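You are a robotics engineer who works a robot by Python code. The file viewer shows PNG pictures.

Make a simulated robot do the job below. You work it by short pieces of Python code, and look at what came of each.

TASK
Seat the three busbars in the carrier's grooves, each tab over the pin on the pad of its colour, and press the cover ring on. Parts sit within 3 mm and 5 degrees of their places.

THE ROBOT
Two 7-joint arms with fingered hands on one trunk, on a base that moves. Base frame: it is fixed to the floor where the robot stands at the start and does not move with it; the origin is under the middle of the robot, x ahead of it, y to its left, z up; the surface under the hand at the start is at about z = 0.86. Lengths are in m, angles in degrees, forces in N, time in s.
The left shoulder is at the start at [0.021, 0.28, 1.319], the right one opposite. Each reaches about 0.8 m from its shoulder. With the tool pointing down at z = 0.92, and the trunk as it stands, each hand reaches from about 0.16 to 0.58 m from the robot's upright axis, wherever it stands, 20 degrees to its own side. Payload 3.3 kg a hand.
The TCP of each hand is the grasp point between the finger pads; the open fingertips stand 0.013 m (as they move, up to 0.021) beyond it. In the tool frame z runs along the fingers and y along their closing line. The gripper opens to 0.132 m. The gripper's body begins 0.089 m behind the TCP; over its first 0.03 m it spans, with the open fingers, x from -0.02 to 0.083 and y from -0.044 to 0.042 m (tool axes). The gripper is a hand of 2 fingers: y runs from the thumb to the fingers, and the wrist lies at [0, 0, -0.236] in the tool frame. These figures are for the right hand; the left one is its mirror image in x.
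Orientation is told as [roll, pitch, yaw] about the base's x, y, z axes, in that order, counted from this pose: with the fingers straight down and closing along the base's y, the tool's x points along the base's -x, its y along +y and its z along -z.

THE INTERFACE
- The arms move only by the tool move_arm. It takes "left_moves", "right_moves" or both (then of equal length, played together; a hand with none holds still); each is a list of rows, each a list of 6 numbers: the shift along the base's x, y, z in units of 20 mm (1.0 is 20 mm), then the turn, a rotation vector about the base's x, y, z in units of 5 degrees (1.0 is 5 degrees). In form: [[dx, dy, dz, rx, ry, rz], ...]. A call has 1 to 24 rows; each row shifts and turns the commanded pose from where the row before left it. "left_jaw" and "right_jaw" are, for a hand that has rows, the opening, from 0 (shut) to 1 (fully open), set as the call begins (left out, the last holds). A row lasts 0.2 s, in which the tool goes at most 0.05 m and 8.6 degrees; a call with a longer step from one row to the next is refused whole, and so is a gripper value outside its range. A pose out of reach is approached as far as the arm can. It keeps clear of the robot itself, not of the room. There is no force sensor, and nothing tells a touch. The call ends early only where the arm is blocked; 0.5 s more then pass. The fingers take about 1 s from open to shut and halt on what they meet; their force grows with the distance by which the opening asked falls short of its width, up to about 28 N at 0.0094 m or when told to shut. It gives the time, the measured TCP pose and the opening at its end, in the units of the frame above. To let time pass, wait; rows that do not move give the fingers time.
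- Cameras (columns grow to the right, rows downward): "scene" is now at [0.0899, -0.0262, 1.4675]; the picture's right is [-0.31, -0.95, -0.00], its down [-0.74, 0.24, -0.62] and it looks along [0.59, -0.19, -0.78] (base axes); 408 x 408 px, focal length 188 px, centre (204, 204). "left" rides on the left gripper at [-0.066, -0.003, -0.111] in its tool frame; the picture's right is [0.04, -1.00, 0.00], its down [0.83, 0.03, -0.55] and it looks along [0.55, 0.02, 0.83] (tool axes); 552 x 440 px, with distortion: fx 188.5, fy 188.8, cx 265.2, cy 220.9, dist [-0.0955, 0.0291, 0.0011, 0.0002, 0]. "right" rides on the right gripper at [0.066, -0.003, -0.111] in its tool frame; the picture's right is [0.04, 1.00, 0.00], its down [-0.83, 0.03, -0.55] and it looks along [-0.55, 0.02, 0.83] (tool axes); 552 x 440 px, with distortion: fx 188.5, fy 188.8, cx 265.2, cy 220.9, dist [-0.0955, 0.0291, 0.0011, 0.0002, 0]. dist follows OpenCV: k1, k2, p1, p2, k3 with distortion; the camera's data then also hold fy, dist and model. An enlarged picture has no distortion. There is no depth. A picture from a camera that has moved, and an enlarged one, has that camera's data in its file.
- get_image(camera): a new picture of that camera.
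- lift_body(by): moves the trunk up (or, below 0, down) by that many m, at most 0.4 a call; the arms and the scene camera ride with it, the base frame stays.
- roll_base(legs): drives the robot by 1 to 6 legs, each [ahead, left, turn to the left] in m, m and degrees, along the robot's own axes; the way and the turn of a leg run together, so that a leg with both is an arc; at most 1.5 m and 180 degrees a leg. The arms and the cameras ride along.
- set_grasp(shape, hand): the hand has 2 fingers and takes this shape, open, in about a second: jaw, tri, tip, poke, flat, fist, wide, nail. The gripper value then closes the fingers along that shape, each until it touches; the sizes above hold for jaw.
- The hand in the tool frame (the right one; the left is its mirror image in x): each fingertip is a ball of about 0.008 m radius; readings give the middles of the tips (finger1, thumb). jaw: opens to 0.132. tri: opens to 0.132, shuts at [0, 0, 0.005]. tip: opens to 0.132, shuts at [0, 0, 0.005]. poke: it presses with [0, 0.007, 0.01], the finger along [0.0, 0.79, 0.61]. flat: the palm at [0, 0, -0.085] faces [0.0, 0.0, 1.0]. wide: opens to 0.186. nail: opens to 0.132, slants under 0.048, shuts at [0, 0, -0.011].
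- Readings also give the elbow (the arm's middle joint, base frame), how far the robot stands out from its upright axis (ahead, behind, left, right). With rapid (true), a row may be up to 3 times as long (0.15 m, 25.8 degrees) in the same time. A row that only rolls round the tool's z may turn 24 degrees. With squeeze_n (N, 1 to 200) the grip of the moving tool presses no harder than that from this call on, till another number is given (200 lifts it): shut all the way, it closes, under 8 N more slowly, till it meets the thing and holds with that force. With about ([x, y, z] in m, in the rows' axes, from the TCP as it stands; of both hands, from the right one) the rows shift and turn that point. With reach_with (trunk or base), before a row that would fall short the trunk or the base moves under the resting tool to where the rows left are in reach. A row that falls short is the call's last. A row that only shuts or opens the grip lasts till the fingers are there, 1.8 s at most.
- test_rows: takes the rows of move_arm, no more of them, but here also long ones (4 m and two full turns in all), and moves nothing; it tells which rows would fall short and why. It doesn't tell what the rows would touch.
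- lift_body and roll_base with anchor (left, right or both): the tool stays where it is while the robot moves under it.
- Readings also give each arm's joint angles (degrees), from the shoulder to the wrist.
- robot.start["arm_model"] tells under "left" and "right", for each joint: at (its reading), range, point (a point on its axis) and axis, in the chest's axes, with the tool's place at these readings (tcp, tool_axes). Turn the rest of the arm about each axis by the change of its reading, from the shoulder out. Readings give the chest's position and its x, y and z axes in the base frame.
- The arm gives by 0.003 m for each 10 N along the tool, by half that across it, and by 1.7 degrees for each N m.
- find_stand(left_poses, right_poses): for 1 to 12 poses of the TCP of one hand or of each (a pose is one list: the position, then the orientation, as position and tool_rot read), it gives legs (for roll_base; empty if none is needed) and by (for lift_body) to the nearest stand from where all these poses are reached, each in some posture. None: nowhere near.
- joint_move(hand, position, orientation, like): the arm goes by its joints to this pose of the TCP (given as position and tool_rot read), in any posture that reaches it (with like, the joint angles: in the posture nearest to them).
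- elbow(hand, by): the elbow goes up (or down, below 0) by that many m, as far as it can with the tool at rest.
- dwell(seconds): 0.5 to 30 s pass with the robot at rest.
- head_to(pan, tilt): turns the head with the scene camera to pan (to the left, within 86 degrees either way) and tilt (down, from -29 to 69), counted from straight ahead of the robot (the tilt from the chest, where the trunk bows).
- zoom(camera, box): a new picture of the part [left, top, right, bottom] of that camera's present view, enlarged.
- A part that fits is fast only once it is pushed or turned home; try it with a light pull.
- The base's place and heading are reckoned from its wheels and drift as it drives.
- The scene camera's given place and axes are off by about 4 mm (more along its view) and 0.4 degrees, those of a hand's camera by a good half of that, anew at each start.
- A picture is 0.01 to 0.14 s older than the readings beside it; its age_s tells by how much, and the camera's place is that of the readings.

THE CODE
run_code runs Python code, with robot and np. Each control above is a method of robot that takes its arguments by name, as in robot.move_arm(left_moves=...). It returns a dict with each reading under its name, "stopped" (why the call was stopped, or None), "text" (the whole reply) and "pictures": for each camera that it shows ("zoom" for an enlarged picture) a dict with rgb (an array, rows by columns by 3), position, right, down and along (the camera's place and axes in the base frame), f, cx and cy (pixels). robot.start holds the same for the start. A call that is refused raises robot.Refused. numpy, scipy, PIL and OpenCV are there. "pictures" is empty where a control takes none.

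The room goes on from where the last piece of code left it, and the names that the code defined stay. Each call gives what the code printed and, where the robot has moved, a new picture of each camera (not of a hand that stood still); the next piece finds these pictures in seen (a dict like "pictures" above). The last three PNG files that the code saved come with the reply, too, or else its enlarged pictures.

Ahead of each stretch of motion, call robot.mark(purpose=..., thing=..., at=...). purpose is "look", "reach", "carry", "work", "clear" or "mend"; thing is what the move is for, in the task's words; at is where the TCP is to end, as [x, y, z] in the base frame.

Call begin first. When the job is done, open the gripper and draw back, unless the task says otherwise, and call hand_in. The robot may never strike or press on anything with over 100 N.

Request:
begin()

```text
The code runs in /workdir/runs/start0.
clock: 0.0
left_position: [0.4046, 0.0655, 1.1182]
left_tool_rot: [0.2, 0.2, 0.0]
left_gripper_width: 0.1323
left_shape: jaw
left_fingertips: [[-0.0001, 0.0748, 0.0043], [0.0009, -0.0748, 0.0045]]
left_joint angles: [122.4, -3.4, -116.5, 81.4, -66.5, 35.7, -95.3]
left_elbow: [0.2727, 0.2379, 1.4628]
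right_position: [0.364, -0.3628, 1.119]
right_tool_rot: [0.1, 0.0, -0.1]
right_gripper_width: 0.1318
right_shape: jaw
right_fingertips: [[0.0004, 0.074, 0.0048], [0.0004, -0.0747, 0.0054]]
right_joint angles: [-35.6, 141.3, 30.7, 111.8, -57.7, 29.6, 60.2]
right_elbow: [0.1777, -0.4505, 1.495]
trunk travel left (down, up): [-0.6, 0.161]
robot x, y, heading: [-0.0024, -0.0014, -0.0]
stands out: [0.496, 0.28, 0.337, 0.529]
chest position: [0.0053, -0.0013, 1.3176]
chest axes: [[1.0, 0.0, -0.0086], [0.0, 1.0, 0.0015], [0.0086, -0.0015, 1.0]]
head pan, tilt: [-18.2, 51.1]
at 0 s; pictures: scene, right, left
```

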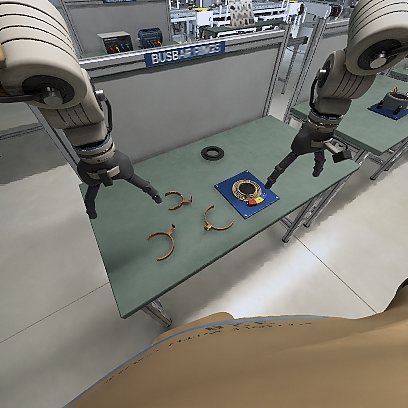

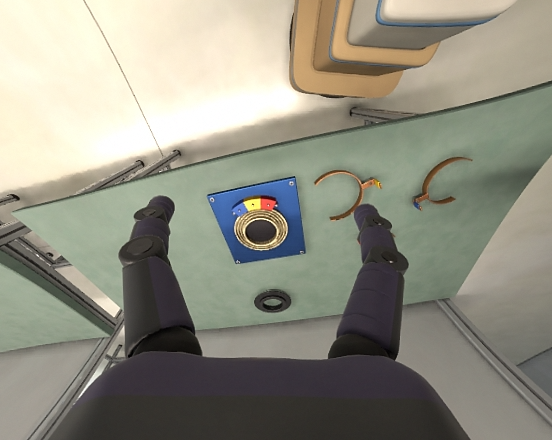

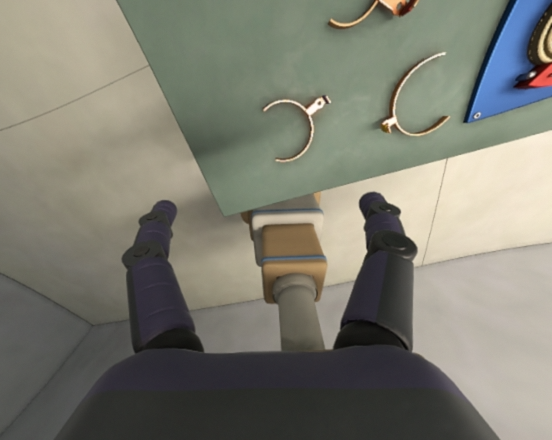

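```python
import json
print(robot.start.keys())
for k,v in robot.start.items():
    if k not in('pictures','text'): print(k, v)
for c,p in robot.start['pictures'].items():
    print(c,{k:v for k,v in p.items() if k!='rgb'})
z1=robot.zoom(camera='scene',box=[205,160,290,245])
z2=robot.zoom(camera='scene',box=[135,175,240,280])
z3=robot.zoom(camera='right',box=[200,170,320,290])
```

```text
dict_keys(['stopped', 'text', 'clock', 'left_position', 'left_tool_rot', 'left_gripper_width', 'left_shape', 'left_fingertips', 'left_joint angles', 'left_elbow', 'right_position', 'right_tool_rot', 'right_gripper_width', 'right_shape', 'right_fingertips', 'right_joint angles', 'right_elbow', 'trunk travel left (down, up)', 'robot x, y, heading', 'stands out', 'chest position', 'chest axes', 'head pan, tilt', 'pictures', 'arm_model'])
stopped None
clock 0.0
left_position [0.4046, 0.0655, 1.1182]
left_tool_rot [0.2, 0.2, 0.0]
left_gripper_width 0.1323
left_shape jaw
left_fingertips [[-0.0001, 0.0748, 0.0043], [0.0009, -0.0748, 0.0045]]
left_joint angles [122.4, -3.4, -116.5, 81.4, -66.5, 35.7, -95.3]
left_elbow [0.2727, 0.2379, 1.4628]
right_position [0.364, -0.3628, 1.119]
right_tool_rot [0.1, 0.0, -0.1]
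right_gripper_width 0.1318
right_shape jaw
right_fingertips [[0.0004, 0.074, 0.0048], [0.0004, -0.0747, 0.0054]]
right_joint angles [-35.6, 141.3, 30.7, 111.8, -57.7, 29.6, 60.2]
right_elbow [0.1777, -0.4505, 1.495]
trunk travel left (down, up) [-0.6, 0.161]
robot x, y, heading [-0.0024, -0.0014, -0.0]
stands out [0.496, 0.28, 0.337, 0.529]
chest position [0.0053, -0.0013, 1.3176]
chest axes [[1.0, 0.0, -0.0086], [0.0, 1.0, 0.0015], [0.0086, -0.0015, 1.0]]
head pan, tilt [-18.2, 51.1]
arm_model {'left': {'at': [122.41, -3.42, -116.54, 81.36, -66.53, 35.72, -95.3], 'range': [[-66.0, 170.0], [-23.0, 147.0], [-147.0, 147.0], [2.0, 144.0], [-84.0, 84.0], [-115.0, 115.0], [-172.0, 172.0]], 'point': [[0.0151, 0.2162, 0.0006], [0.0151, 0.2822, 0.0005], [0.0886, 0.2771, 0.0475], [0.2655, 0.2398, 0.1458], [0.3516, 0.0652, 0.0996], [0.3933, 0.069, 0.0426], [0.394, 0.0689, -0.0124]], 'axis': [[0.0, -1.0, 0.0015], [-0.5391, 0.0013, 0.8422], [-0.8407, 0.0588, -0.5382], [0.5048, 0.4448, -0.7398], [-0.8018, -0.0761, -0.5928], [-0.0924, 0.9957, -0.0028], [-0.0112, 0.0017, 0.9999]], 'slides': [False, False, False, False, False, False, False], 'tcp': [0.396, 0.0685, -0.1938], 'tool_axes': [[-0.9999, 0.0, -0.0112], [0.0, 1.0, -0.0017], [0.0112, -0.0017, -0.9999]]}, 'right': {'at': [-35.62, 141.33, 30.66, 111.78, -57.71, 29.56, 60.19], 'range': [[-66.0, 170.0], [-23.0, 147.0], [-147.0, 147.0], [2.0, 144.0], [-84.0, 84.0], [-115.0, 115.0], [-172.0, 172.0]], 'point': [[0.0151, -0.2122, 0.0013], [0.0151, -0.2782, 0.0014], [0.0546, -0.3327, 0.057], [0.1719, -0.4486, 0.1802], [0.3228, -0.3419, 0.1036], [0.3537, -0.3594, 0.0424], [0.3544, -0.3595, -0.0126]], 'axis': [[0.0, -1.0, 0.0015], [-0.815, 0.0009, 0.5795], [0.4524, -0.6239, 0.6373], [-0.1041, 0.6727, 0.7325], [0.7488, -0.4317, 0.5029], [0.4977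, 0.8673, 0.0036], [0.0113, -0.0024, -0.9999]], 'slides': [False, False, False, False, False, False, False], 'tcp': [0.3564, -0.36, -0.1939], 'tool_axes': [[-0.9999, 0.0006, -0.0113], [0.0006, 1.0, -0.0024], [0.0113, -0.0024, -0.9999]]}}
scene {'position': array([ 0.0899, -0.0262,  1.4675]), 'right': array([-3.118e-01, -9.501e-01, -3.000e-04]), 'down': array([-0.742 ,  0.2437, -0.6245]), 'along': array([ 0.5934, -0.1945, -0.781 ]), 'f': 188.3, 'cx': 204.0, 'cy': 204.0, 'age_s': 0.031}
right {'position': array([ 0.2982, -0.3663,  1.2297]), 'right': array([-4.050e-02,  9.992e-01, -3.000e-04]), 'down': array([0.8327, 0.0339, 0.5527]), 'along': array([ 0.5522,  0.0221, -0.8334]), 'f': 188.5, 'cx': 265.2, 'cy': 220.9, 'fy': 188.8, 'dist': array([-0.0955,  0.0291,  0.0011,  0.0002,  0.    ]), 'model': 'radial', 'age_s': 0.027}
left {'position': array([0.4694, 0.0625, 1.2286]), 'right': array([-4.120e-02, -9.992e-01, -9.000e-04]), 'down': array([-0.8316,  0.0338,  0.5543]), 'along': array([-0.5538,  0.0236, -0.8323]), 'f': 188.5, 'cx': 265.2, 'cy': 220.9, 'fy': 188.8, 'dist': array([-0.0955,  0.0291,  0.0011,  0.0002,  0.    ]), 'model': 'radial', 'age_s': 0.046}
at 0 s; pictures: 002_zoom.png, 003_zoom.png, 004_zoom.png
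```

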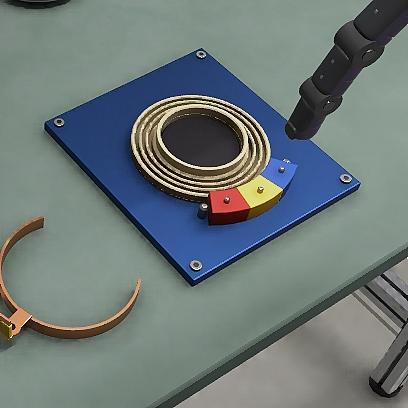

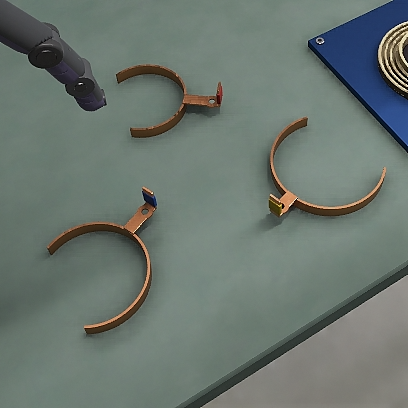

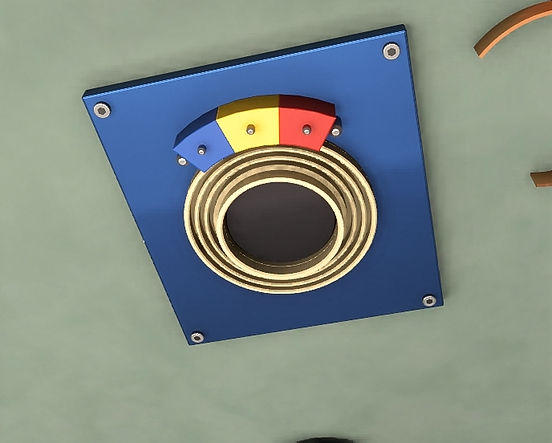

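```python
from PIL import Image
import cv2
Z={}
def zm(name,cam,box):
    r=robot.zoom(camera=cam,box=box); p=r['pictures']['zoom']; Z[name]=p
    print(name,{k:(np.round(v,4).tolist() if isinstance(v,np.ndarray) else v) for k,v in p.items() if k!='rgb'},p['rgb'].shape)
    return p
def save(name,img,scale=1):
    im=Image.fromarray(img)
    if scale!=1: im=im.resize((int(im.width*scale),int(im.height*scale)),Image.LANCZOS)
    im.save(name+'.png')
a=zm('s_red','scene',[160,183,200,223])
b=zm('s_yel','scene',[198,198,240,240])
c=zm('s_blu','scene',[140,220,184,264])
save('a',a['rgb'],2);save('b',b['rgb'],2);save('c',c['rgb'],2)
```

```text
s_red {'position': [0.0899, -0.0262, 1.4675], 'right': [-0.3118, -0.9501, -0.0003], 'down': [-0.742, 0.2437, -0.6245], 'along': [0.5934, -0.1945, -0.781], 'f': 1921.0, 'cx': 448.8, 'cy': 214.2, 'age_s': 0.031} (408, 408, 3)
s_yel {'position': [0.0899, -0.0262, 1.4675], 'right': [-0.3118, -0.9501, -0.0003], 'down': [-0.742, 0.2437, -0.6245], 'along': [0.5934, -0.1945, -0.781], 'f': 1829.5, 'cx': 58.3, 'cy': 58.3, 'age_s': 0.031} (408, 408, 3)
s_blu {'position': [0.0899, -0.0262, 1.4675], 'right': [-0.3118, -0.9501, -0.0003], 'down': [-0.742, 0.2437, -0.6245], 'along': [0.5934, -0.1945, -0.781], 'f': 1746.4, 'cx': 593.5, 'cy': -148.4, 'age_s': 0.031} (408, 408, 3)
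at 0 s; pictures: a.png, b.png, c.png
```

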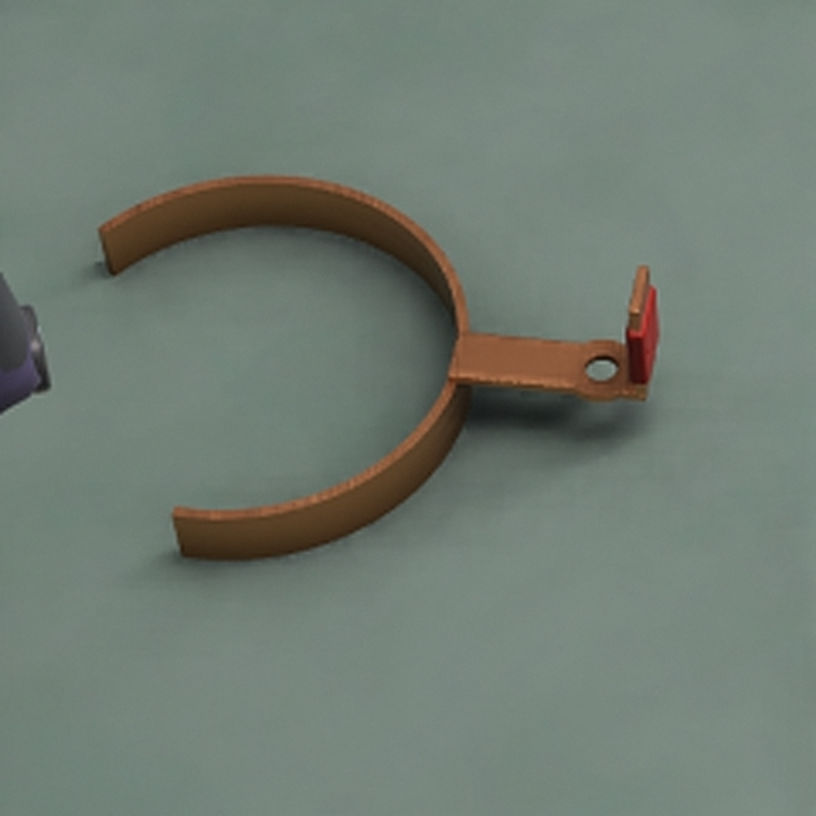

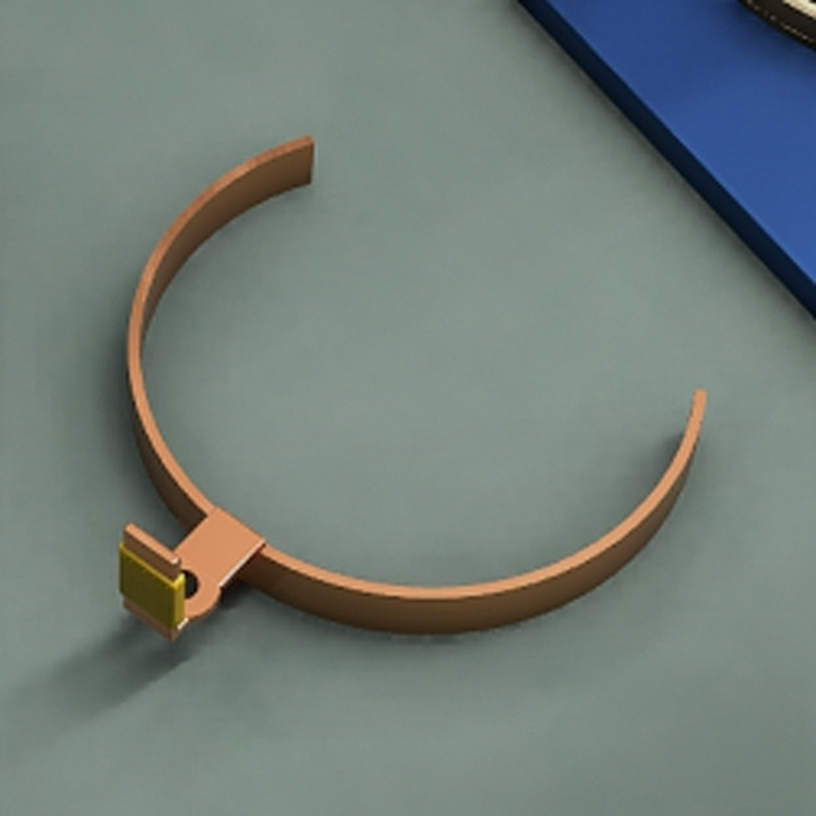

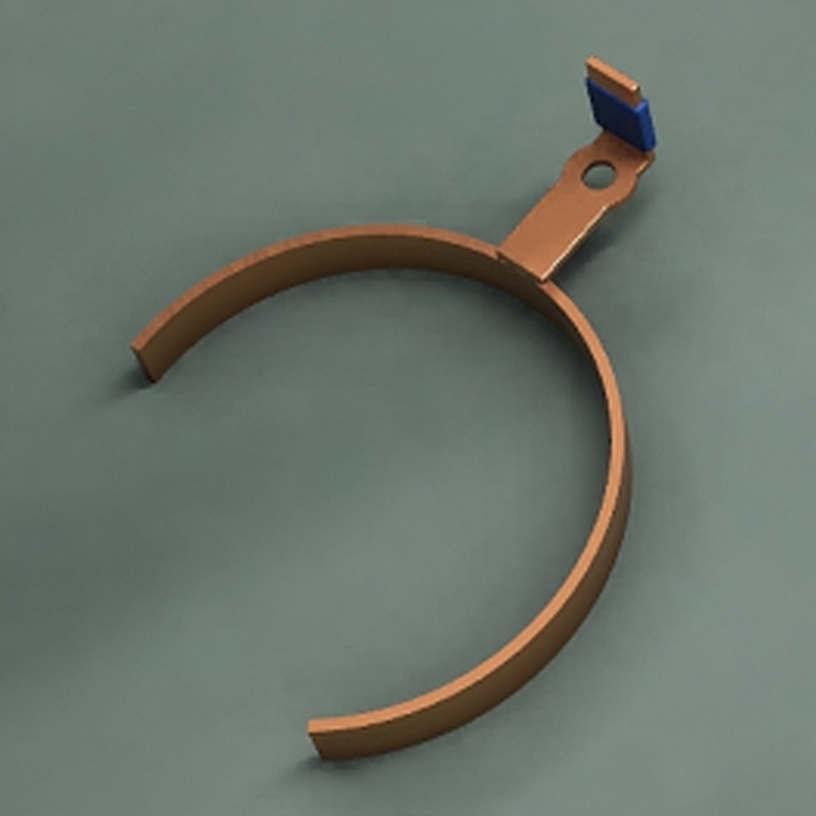

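```python
a=zm('s_car','scene',[226,170,270,214])
b=zm('s_cov','scene',[195,136,230,171])
c=zm('r_car','right',[226,190,296,256])
save('a',a['rgb'],2);save('b',b['rgb'],2);save('c',c['rgb'],2)
```

```text
s_car {'position': [0.0899, -0.0262, 1.4675], 'right': [-0.3118, -0.9501, -0.0003], 'down': [-0.742, 0.2437, -0.6245], 'along': [0.5934, -0.1945, -0.781], 'f': 1746.4, 'cx': -204.0, 'cy': 315.3, 'age_s': 0.031} (408, 408, 3)
s_cov {'position': [0.0899, -0.0262, 1.4675], 'right': [-0.3118, -0.9501, -0.0003], 'down': [-0.742, 0.2437, -0.6245], 'along': [0.5934, -0.1945, -0.781], 'f': 2195.4, 'cx': 104.9, 'cy': 792.7, 'age_s': 0.031} (408, 408, 3)
r_car {'position': [0.2982, -0.3663, 1.2297], 'right': [-0.0405, 0.9992, -0.0003], 'down': [0.8327, 0.0339, 0.5527], 'along': [0.5522, 0.0221, -0.8334], 'f': 1258.5, 'cx': 304.2, 'cy': 207.5, 'age_s': 0.027} (443, 552, 3)
at 0 s; pictures: a.png, b.png, c.png
```

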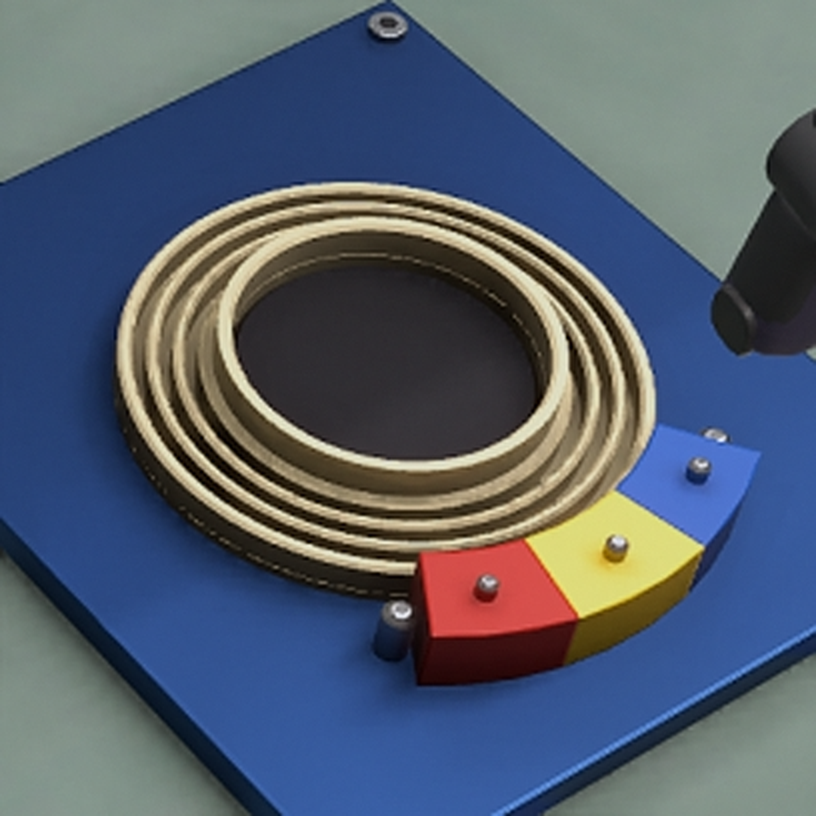

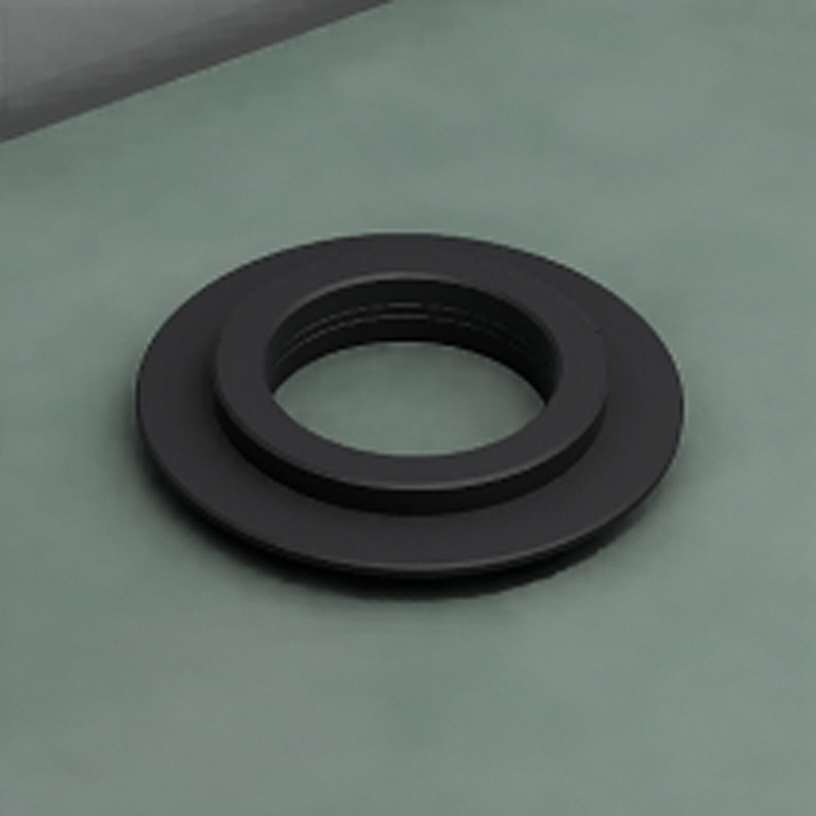

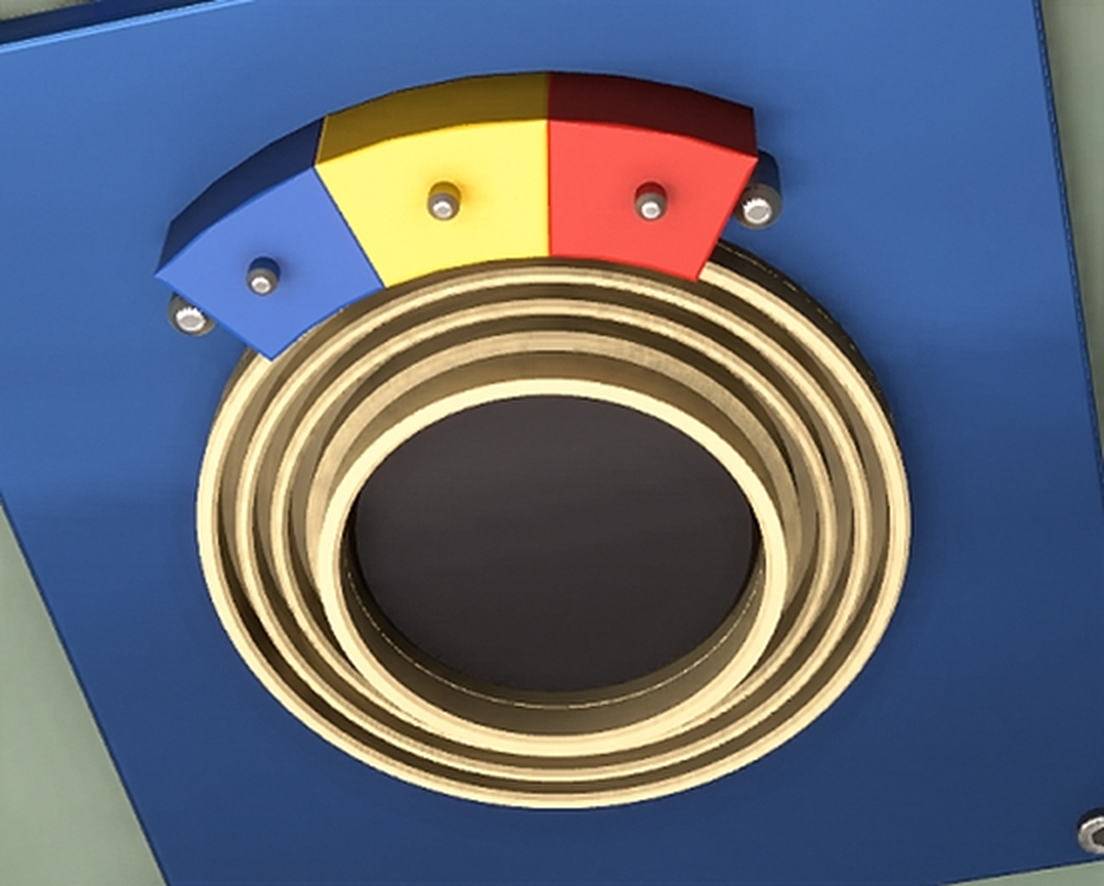

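```python
a=zm('l_blu','left',[250,85,340,175])
b=zm('l_yel','left',[370,45,465,140])
c=zm('r_yel','right',[305,155,390,230])
save('a',a['rgb'],2);save('b',b['rgb'],2);save('c',c['rgb'],2)
```

```text
l_blu {'position': [0.4694, 0.0625, 1.2286], 'right': [-0.0412, -0.9992, -0.0009], 'down': [-0.8316, 0.0338, 0.5543], 'along': [-0.5538, 0.0236, -0.8323], 'f': 851.9, 'cx': 132.8, 'cy': 651.5, 'age_s': 0.046} (443, 552, 3)
l_yel {'position': [0.4694, 0.0625, 1.2286], 'right': [-0.0412, -0.9992, -0.0009], 'down': [-0.8316, 0.0338, 0.5543], 'along': [-0.5538, 0.0236, -0.8323], 'f': 782.7, 'cx': -401.7, 'cy': 794.1, 'age_s': 0.046} (443, 552, 3)
r_yel {'position': [0.2982, -0.3663, 1.2297], 'right': [-0.0405, 0.9992, -0.0003], 'down': [0.8327, 0.0339, 0.5527], 'along': [0.5522, 0.0221, -0.8334], 'f': 1062.4, 'cx': -206.3, 'cy': 390.2, 'age_s': 0.027} (443, 552, 3)
at 0 s; pictures: a.png, b.png, c.png
```

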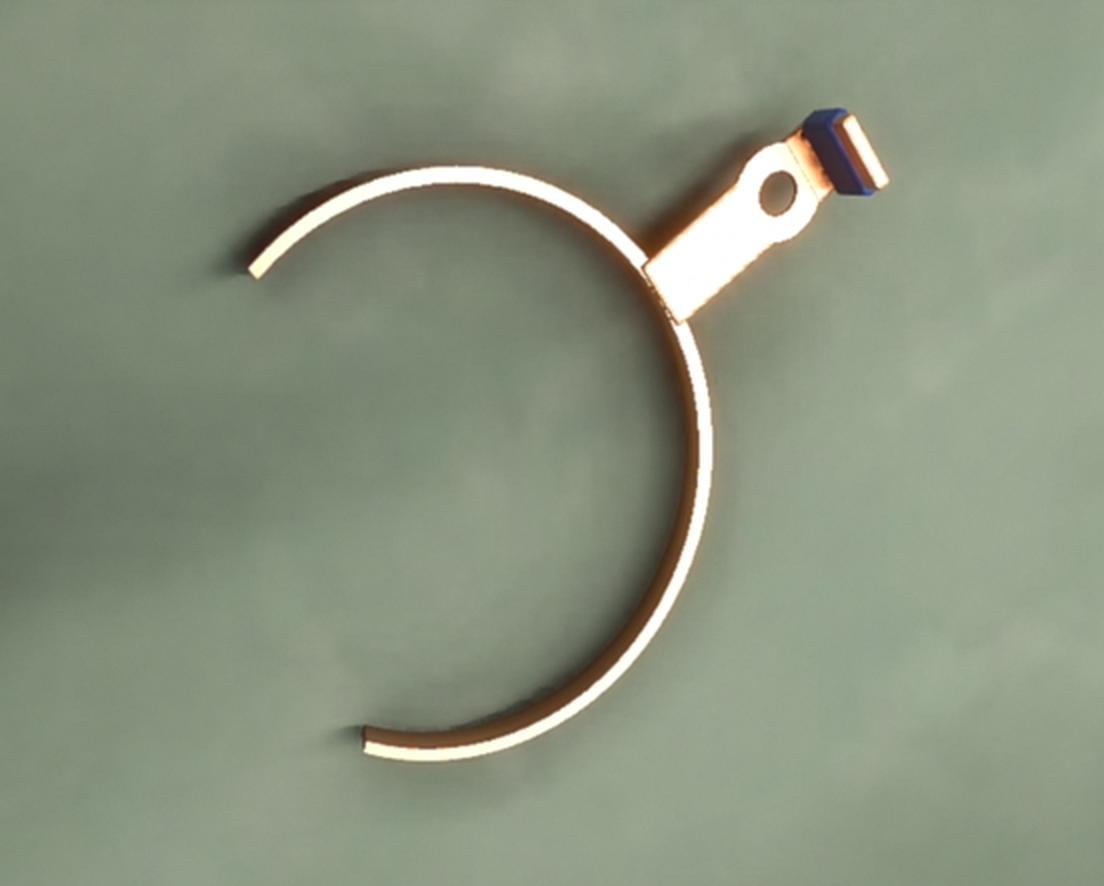

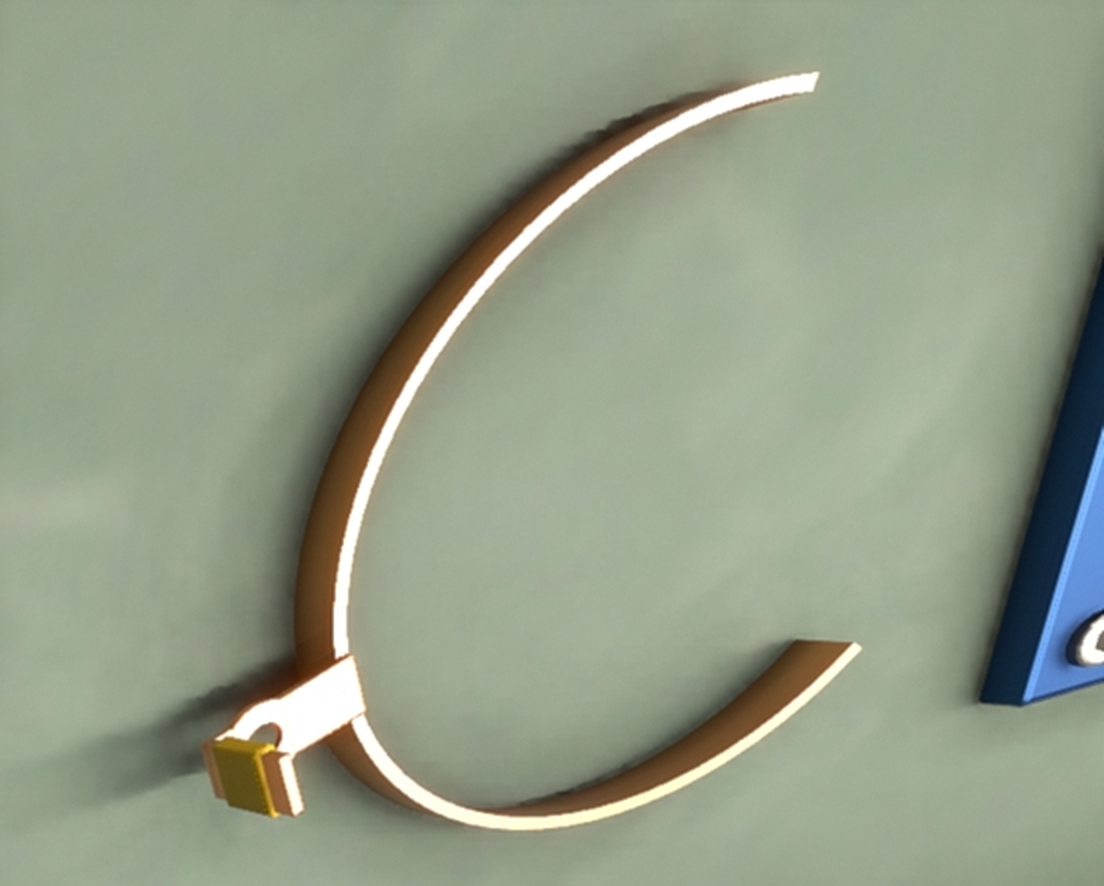

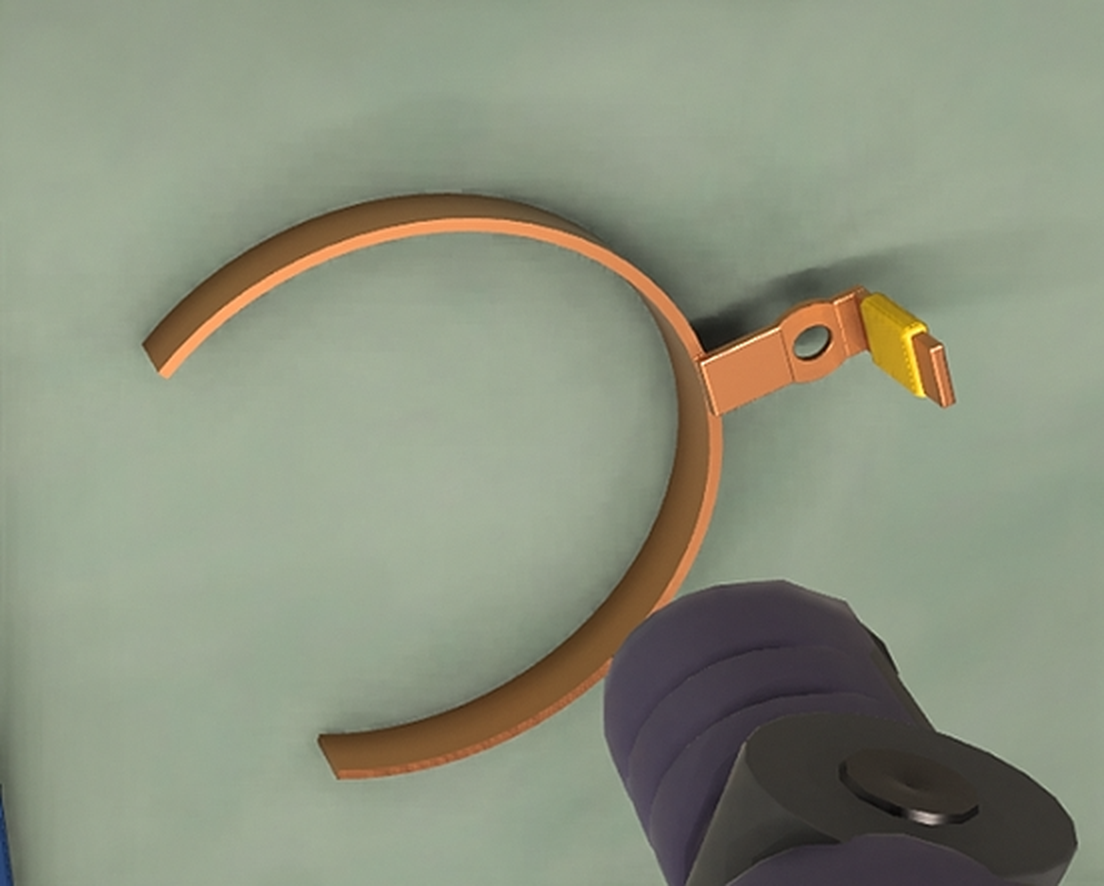

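```python
a=zm('r_blu','right',[405,145,480,220])
b=zm('l_red','left',[320,0,430,60])
c=zm('r_cov','right',[245,275,300,325])
save('a',a['rgb'],2);save('b',b['rgb'],2);save('c',c['rgb'],2)
```

```text
r_blu {'position': [0.2982, -0.3663, 1.2297], 'right': [-0.0405, 0.9992, -0.0003], 'down': [0.8327, 0.0339, 0.5527], 'along': [0.5522, 0.0221, -0.8334], 'f': 1023.1, 'cx': -754.8, 'cy': 448.4, 'age_s': 0.027} (443, 552, 3)
l_red {'position': [0.4694, 0.0625, 1.2286], 'right': [-0.0412, -0.9992, -0.0009], 'down': [-0.8316, 0.0338, 0.5543], 'along': [-0.5538, 0.0236, -0.8323], 'f': 864.1, 'cx': -268.7, 'cy': 1166.8, 'age_s': 0.046} (443, 552, 3)
r_cov {'position': [0.2982, -0.3663, 1.2297], 'right': [-0.0405, 0.9992, -0.0003], 'down': [0.8327, 0.0339, 0.5527], 'along': [0.5522, 0.0221, -0.8334], 'f': 1585.0, 'cx': 212.9, 'cy': -457.3, 'age_s': 0.027} (443, 552, 3)
at 0 s; pictures: a.png, b.png, c.png
```

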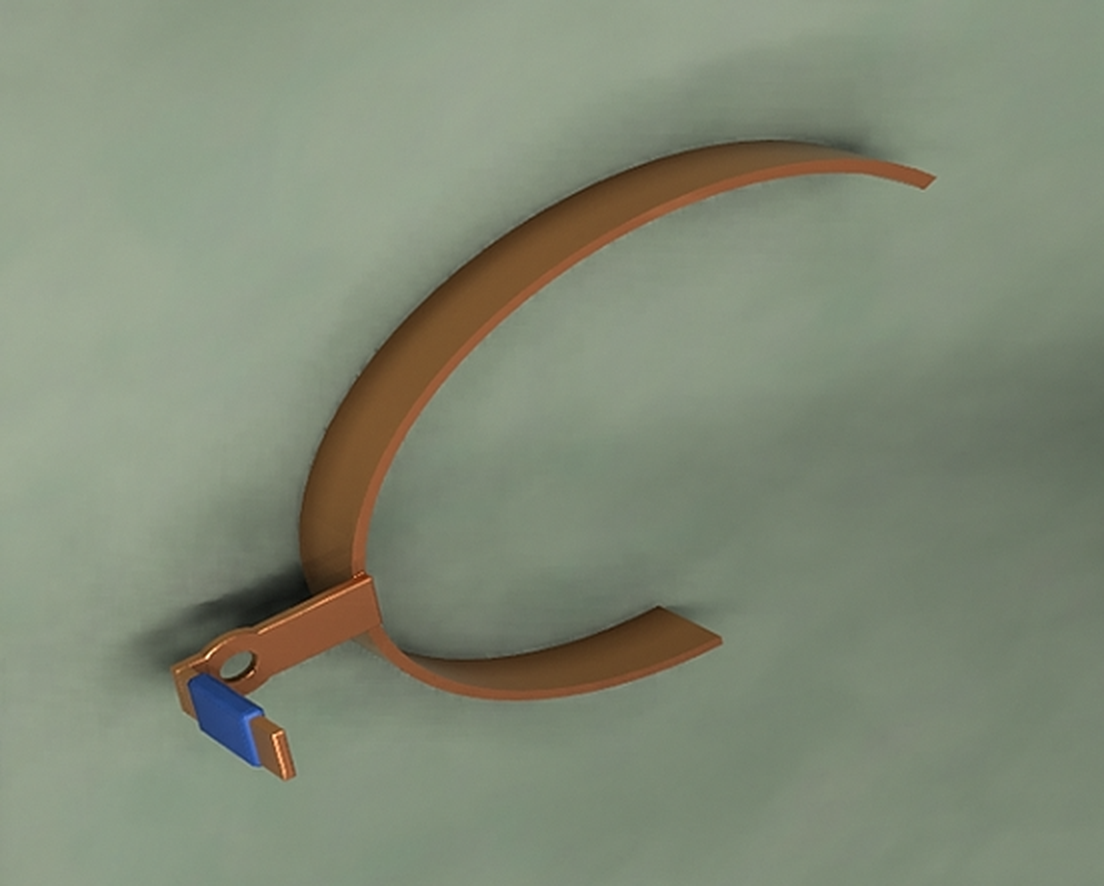

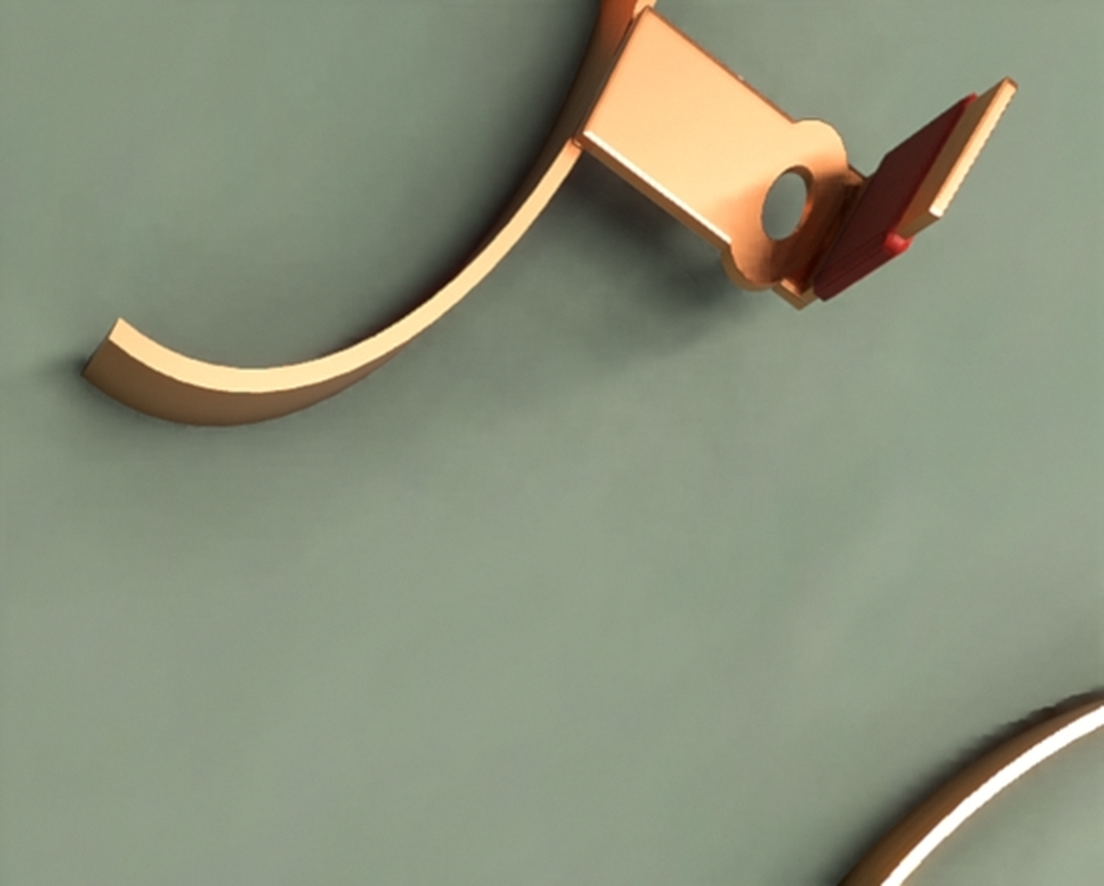

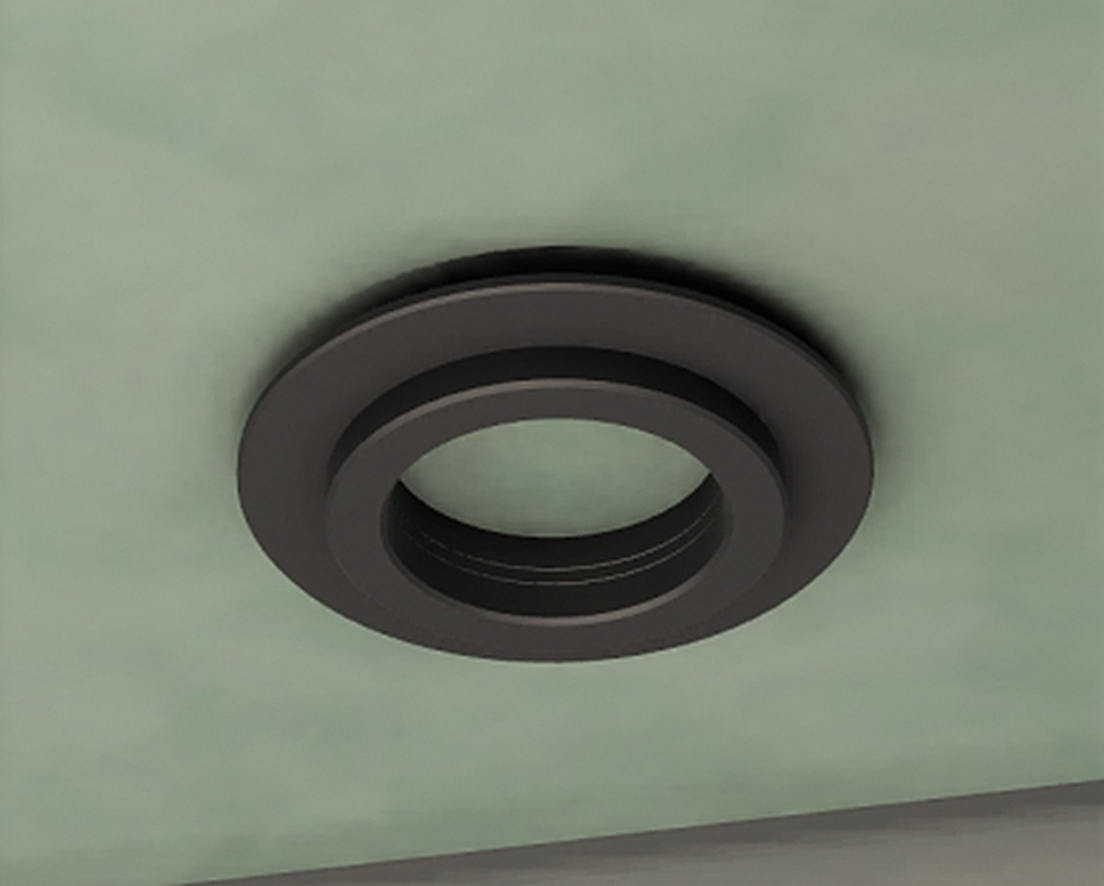

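```python
def ray(p,uv,s=2):
    u,v=uv[0]/s,uv[1]/s
    d=p['along']+p['right']*(u-p['cx'])/p['f']+p['down']*(v-p['cy'])/p['f']
    return np.array(p['position']),d/np.linalg.norm(d)
def tri(obs):
    A=np.zeros((3,3));b=np.zeros(3);rs=[]
    for n,uv in obs:
        o,d=ray(Z[n],uv);M=np.eye(3)-np.outer(d,d);A+=M;b+=M@o;rs.append((o,M))
    X=np.linalg.solve(A,b)
    return X,[round(1000*np.linalg.norm(M@(X-o)),1) for o,M in rs]
def onz(n,uv,z,s=2):
    o,d=ray(Z[n],uv,s);return o+d*(z-o[2])/d[2]
F={
'yA':[('s_yel',(310,139)),('l_yel',(817,81)),('r_yel',(340,773))],
'yAb':[('s_yel',(310,182)),('r_yel',(322,738))],
'yB':[('s_yel',(701,392)),('l_yel',(856,648)),('r_yel',(166,372))],
'yBb':[('l_yel',(797,641)),('r_yel',(147,345))],
'yhole':[('s_yel',(184,584)),('l_yel',(262,738)),('r_yel',(812,342))],
'yflag':[('s_yel',(153,545)),('l_yel',(292,783)),('r_yel',(946,375))],
'bA':[('s_blu',(136,346)),('l_blu',(254,273)),('r_blu',(720,640))],
'bAb':[('s_blu',(155,380)),('r_blu',(660,608))],
'bB':[('s_blu',(310,726)),('l_blu',(365,748)),('r_blu',(929,183))],
'bhole':[('s_blu',(599,175)),('l_blu',(777,193)),('r_blu',(238,665))],
'bflag':[('s_blu',(613,73)),('l_blu',(866,151)),('r_blu',(287,755))],
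'rhole':[('s_red',(602,368)),('l_red',(786,203))],
'rflag':[('s_red',(639,292)),('l_red',(974,148))],
'rB':[('s_red',(175,513)),('l_red',(114,328))],
'pinR':[('s_car',(488,582)),('r_car',(651,207))],
'pinY':[('s_car',(618,542)),('r_car',(442,207))],
'pinB':[('s_car',(700,464)),('r_car',(261,283))],
'padRY_out':[('s_car',(578,618)),('r_car',(549,120))],
'padRY_in':[('s_car',(526,539)),('r_car',(549,256))],
'padYB_out':[('s_car',(703,547)),('r_car',(315,165))],
'padYB_in':[('s_car',(612,491)),('r_car',(385,288))],
'padRY_outb':[('s_car',(565,664)),('r_car',(550,72))],
'hubc':[('s_car',(393,344)),('r_car',(553,567))],
'covtop':[('s_cov',(412,378)),('r_cov',(556,520))],
}
P={}
for k,o in F.items():
    P[k],e=tri(o);print(k,np.round(P[k],4),e)
```

```text
yA [ 0.5225 -0.2082  0.876 ] [np.float64(1.8), np.float64(1.3), np.float64(1.9)]
yAb [ 0.5206 -0.2089  0.8658] [np.float64(2.1), np.float64(2.1)]
yB [ 0.4399 -0.2589  0.8755] [np.float64(2.2), np.float64(1.3), np.float64(2.0)]
yBb [ 0.4413 -0.2578  0.8618] [np.float64(1.1), np.float64(1.1)]
yhole [ 0.4291 -0.1481  0.8775] [np.float64(2.5), np.float64(1.5), np.float64(1.9)]
yflag [ 0.4241 -0.1404  0.9033] [np.float64(2.3), np.float64(1.1), np.float64(1.9)]
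bA [0.4543 0.0647 0.8771] [np.float64(1.6), np.float64(0.8), np.float64(1.4)]
bAb [0.4534 0.0632 0.8651] [np.float64(1.4), np.float64(1.4)]
bB [0.3702 0.0458 0.8763] [np.float64(1.9), np.float64(0.8), np.float64(1.6)]
bhole [ 0.4625 -0.026   0.8787] [np.float64(1.7), np.float64(1.1), np.float64(1.4)]
bflag [ 0.4678 -0.033   0.9043] [np.float64(2.0), np.float64(1.1), np.float64(1.6)]
rhole [ 0.5729 -0.1217  0.8741] [np.float64(1.1), np.float64(1.1)]
rflag [ 0.569  -0.1299  0.8993] [np.float64(0.7), np.float64(0.7)]
rB [ 0.5655 -0.0332  0.8722] [np.float64(1.0), np.float64(1.0)]
pinR [ 0.4793 -0.3529  0.8964] [np.float64(1.8), np.float64(1.8)]
pinY [ 0.4804 -0.3843  0.8966] [np.float64(1.8), np.float64(1.8)]
pinB [ 0.4945 -0.4119  0.897 ] [np.float64(1.8), np.float64(1.8)]
padRY_out [ 0.4674 -0.3687  0.8922] [np.float64(1.9), np.float64(1.9)]
padRY_in [ 0.4898 -0.368   0.8934] [np.float64(2.0), np.float64(2.0)]
padYB_out [ 0.4765 -0.4037  0.8921] [np.float64(1.8), np.float64(1.8)]
padYB_in [ 0.4975 -0.3934  0.8917] [np.float64(2.0), np.float64(2.0)]
padRY_outb [ 0.4668 -0.3689  0.8771] [np.float64(1.9), np.float64(1.9)]
hubc [ 0.5485 -0.3655  0.8955] [np.float64(1.4), np.float64(1.4)]
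covtop [ 0.8422 -0.3196  0.8849] [np.float64(2.3), np.float64(2.3)]
at 0 s; pictures: none, as the robot has not moved
```

```python
S0=robot.start['pictures']
Z['S0']=S0['scene']
for uv in [(123,317),(359,166),(268,116),(79,185),(240,242)]:
    print(uv,np.round(onz('S0',uv,0.863,1),3))
for uv in [(165,325),(158,328),(286,240),(190,323),(232,313),(175,328)]:
    print('floor',uv,np.round(onz('S0',uv,0.0,1),3))
for k in ['y','b','r']:
    h=P[k+'hole'];f=P[k+'flag'];d=f-h;print(k,np.degrees(np.arctan2(d[1],d[0])),np.linalg.norm(d[:2]))
for k in 'RYB':
    d=P['pin'+k]-P['hubc'];print(k,np.degrees(np.arctan2(d[1],d[0])),np.linalg.norm(d[:2]))
def fs(**k):
    try:
        r=robot.find_stand(**k);print(r['text'])
    except Exception as e: print('ERR',e)
fs(right_poses=[[0.842,-0.32,0.89,0,0,0]])
fs(right_poses=[[0.842,-0.32,0.89,0,0,0],[0.548,-0.366,0.91,0,0,0]])
fs(right_poses=[[0.424,-0.14,0.90,0,0,33],[0.47,-0.387,0.91,0,0,106]])
```

```text
(123, 317) [0.238 0.162 0.863]
(359, 166) [ 0.539 -0.973  0.863]
(268, 116) [ 1.121 -0.806  0.863]
(79, 185) [0.827 0.32  0.863]
(240, 242) [ 0.346 -0.244  0.863]
floor (165, 325) [0.315 0.171 0.   ]
floor (158, 328) [0.313 0.218 0.   ]
floor (286, 240) [ 0.604 -0.941  0.   ]
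floor (190, 323) [0.274 0.011 0.   ]
floor (232, 313) [ 0.241 -0.276  0.   ]
floor (175, 328) [0.278 0.112 0.   ]
y 122.82876300615115 0.009192225741899466
b -52.79170388327381 0.008824797746099672
r -115.49968586225015 0.009101034046730596
R 169.70669554330118 0.07031849907513531
Y -164.53356934624503 0.07060094239324449
B -139.34512041913447 0.07118109704820179
legs: [[0.15, -0.15, 0.0], [0.0, 0.0, 60.0]]
by: -0.1
legs: [[0.15, -0.15, 0.0], [0.0, 0.0, 60.0]]
by: 0.0
legs: [[0.0, 0.0, 15.0]]
by: 0.0
at 0 s; pictures: scene
```

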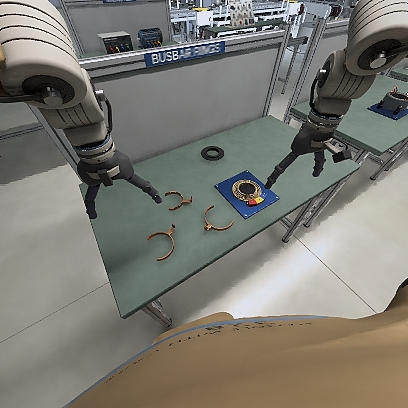

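```python
from scipy.spatial.transform import Rotation as Rot
from scipy.optimize import least_squares
from scipy.ndimage import map_coordinates, gaussian_filter
def proj0(p,X):
    d=np.asarray(X)-p['position']
    z=d@p['along']
    return np.stack([p['cx']+p['f']*(d@p['right'])/z,p['cy']+p['f']*(d@p['down'])/z],-1)
def rect(p,c,z,half,res=0.0002):
    n=int(2*half/res)
    g=(np.arange(n)+0.5)*res-half
    X=np.stack([c[0]-g[:,None]+0*g[None,:],c[1]-g[None,:]+0*g[:,None],np.full((n,n),z)],-1)
    uv=proj0(p,X).astype(np.float32)-0.5
    return cv2.remap(p['rgb'],uv[...,0],uv[...,1],cv2.INTER_CUBIC)
save('a',rect(Z['r_car'],P['hubc'],0.887,0.09,0.00018))
save('b',rect(Z['s_car'],P['hubc'],0.887,0.09,0.00018))
a=zm('r_car2','right',[228,205,262,250])
save('c',a['rgb'],2)
```

```text
r_car2 {'position': [0.2982, -0.3663, 1.2297], 'right': [-0.0405, 0.9992, -0.0003], 'down': [0.8327, 0.0339, 0.5527], 'along': [0.5522, 0.0221, -0.8334], 'f': 1849.7, 'cx': 475.1, 'cy': 156.2, 'age_s': 0.027} (443, 552, 3)
at 0 s; pictures: a.png, b.png, c.png
```

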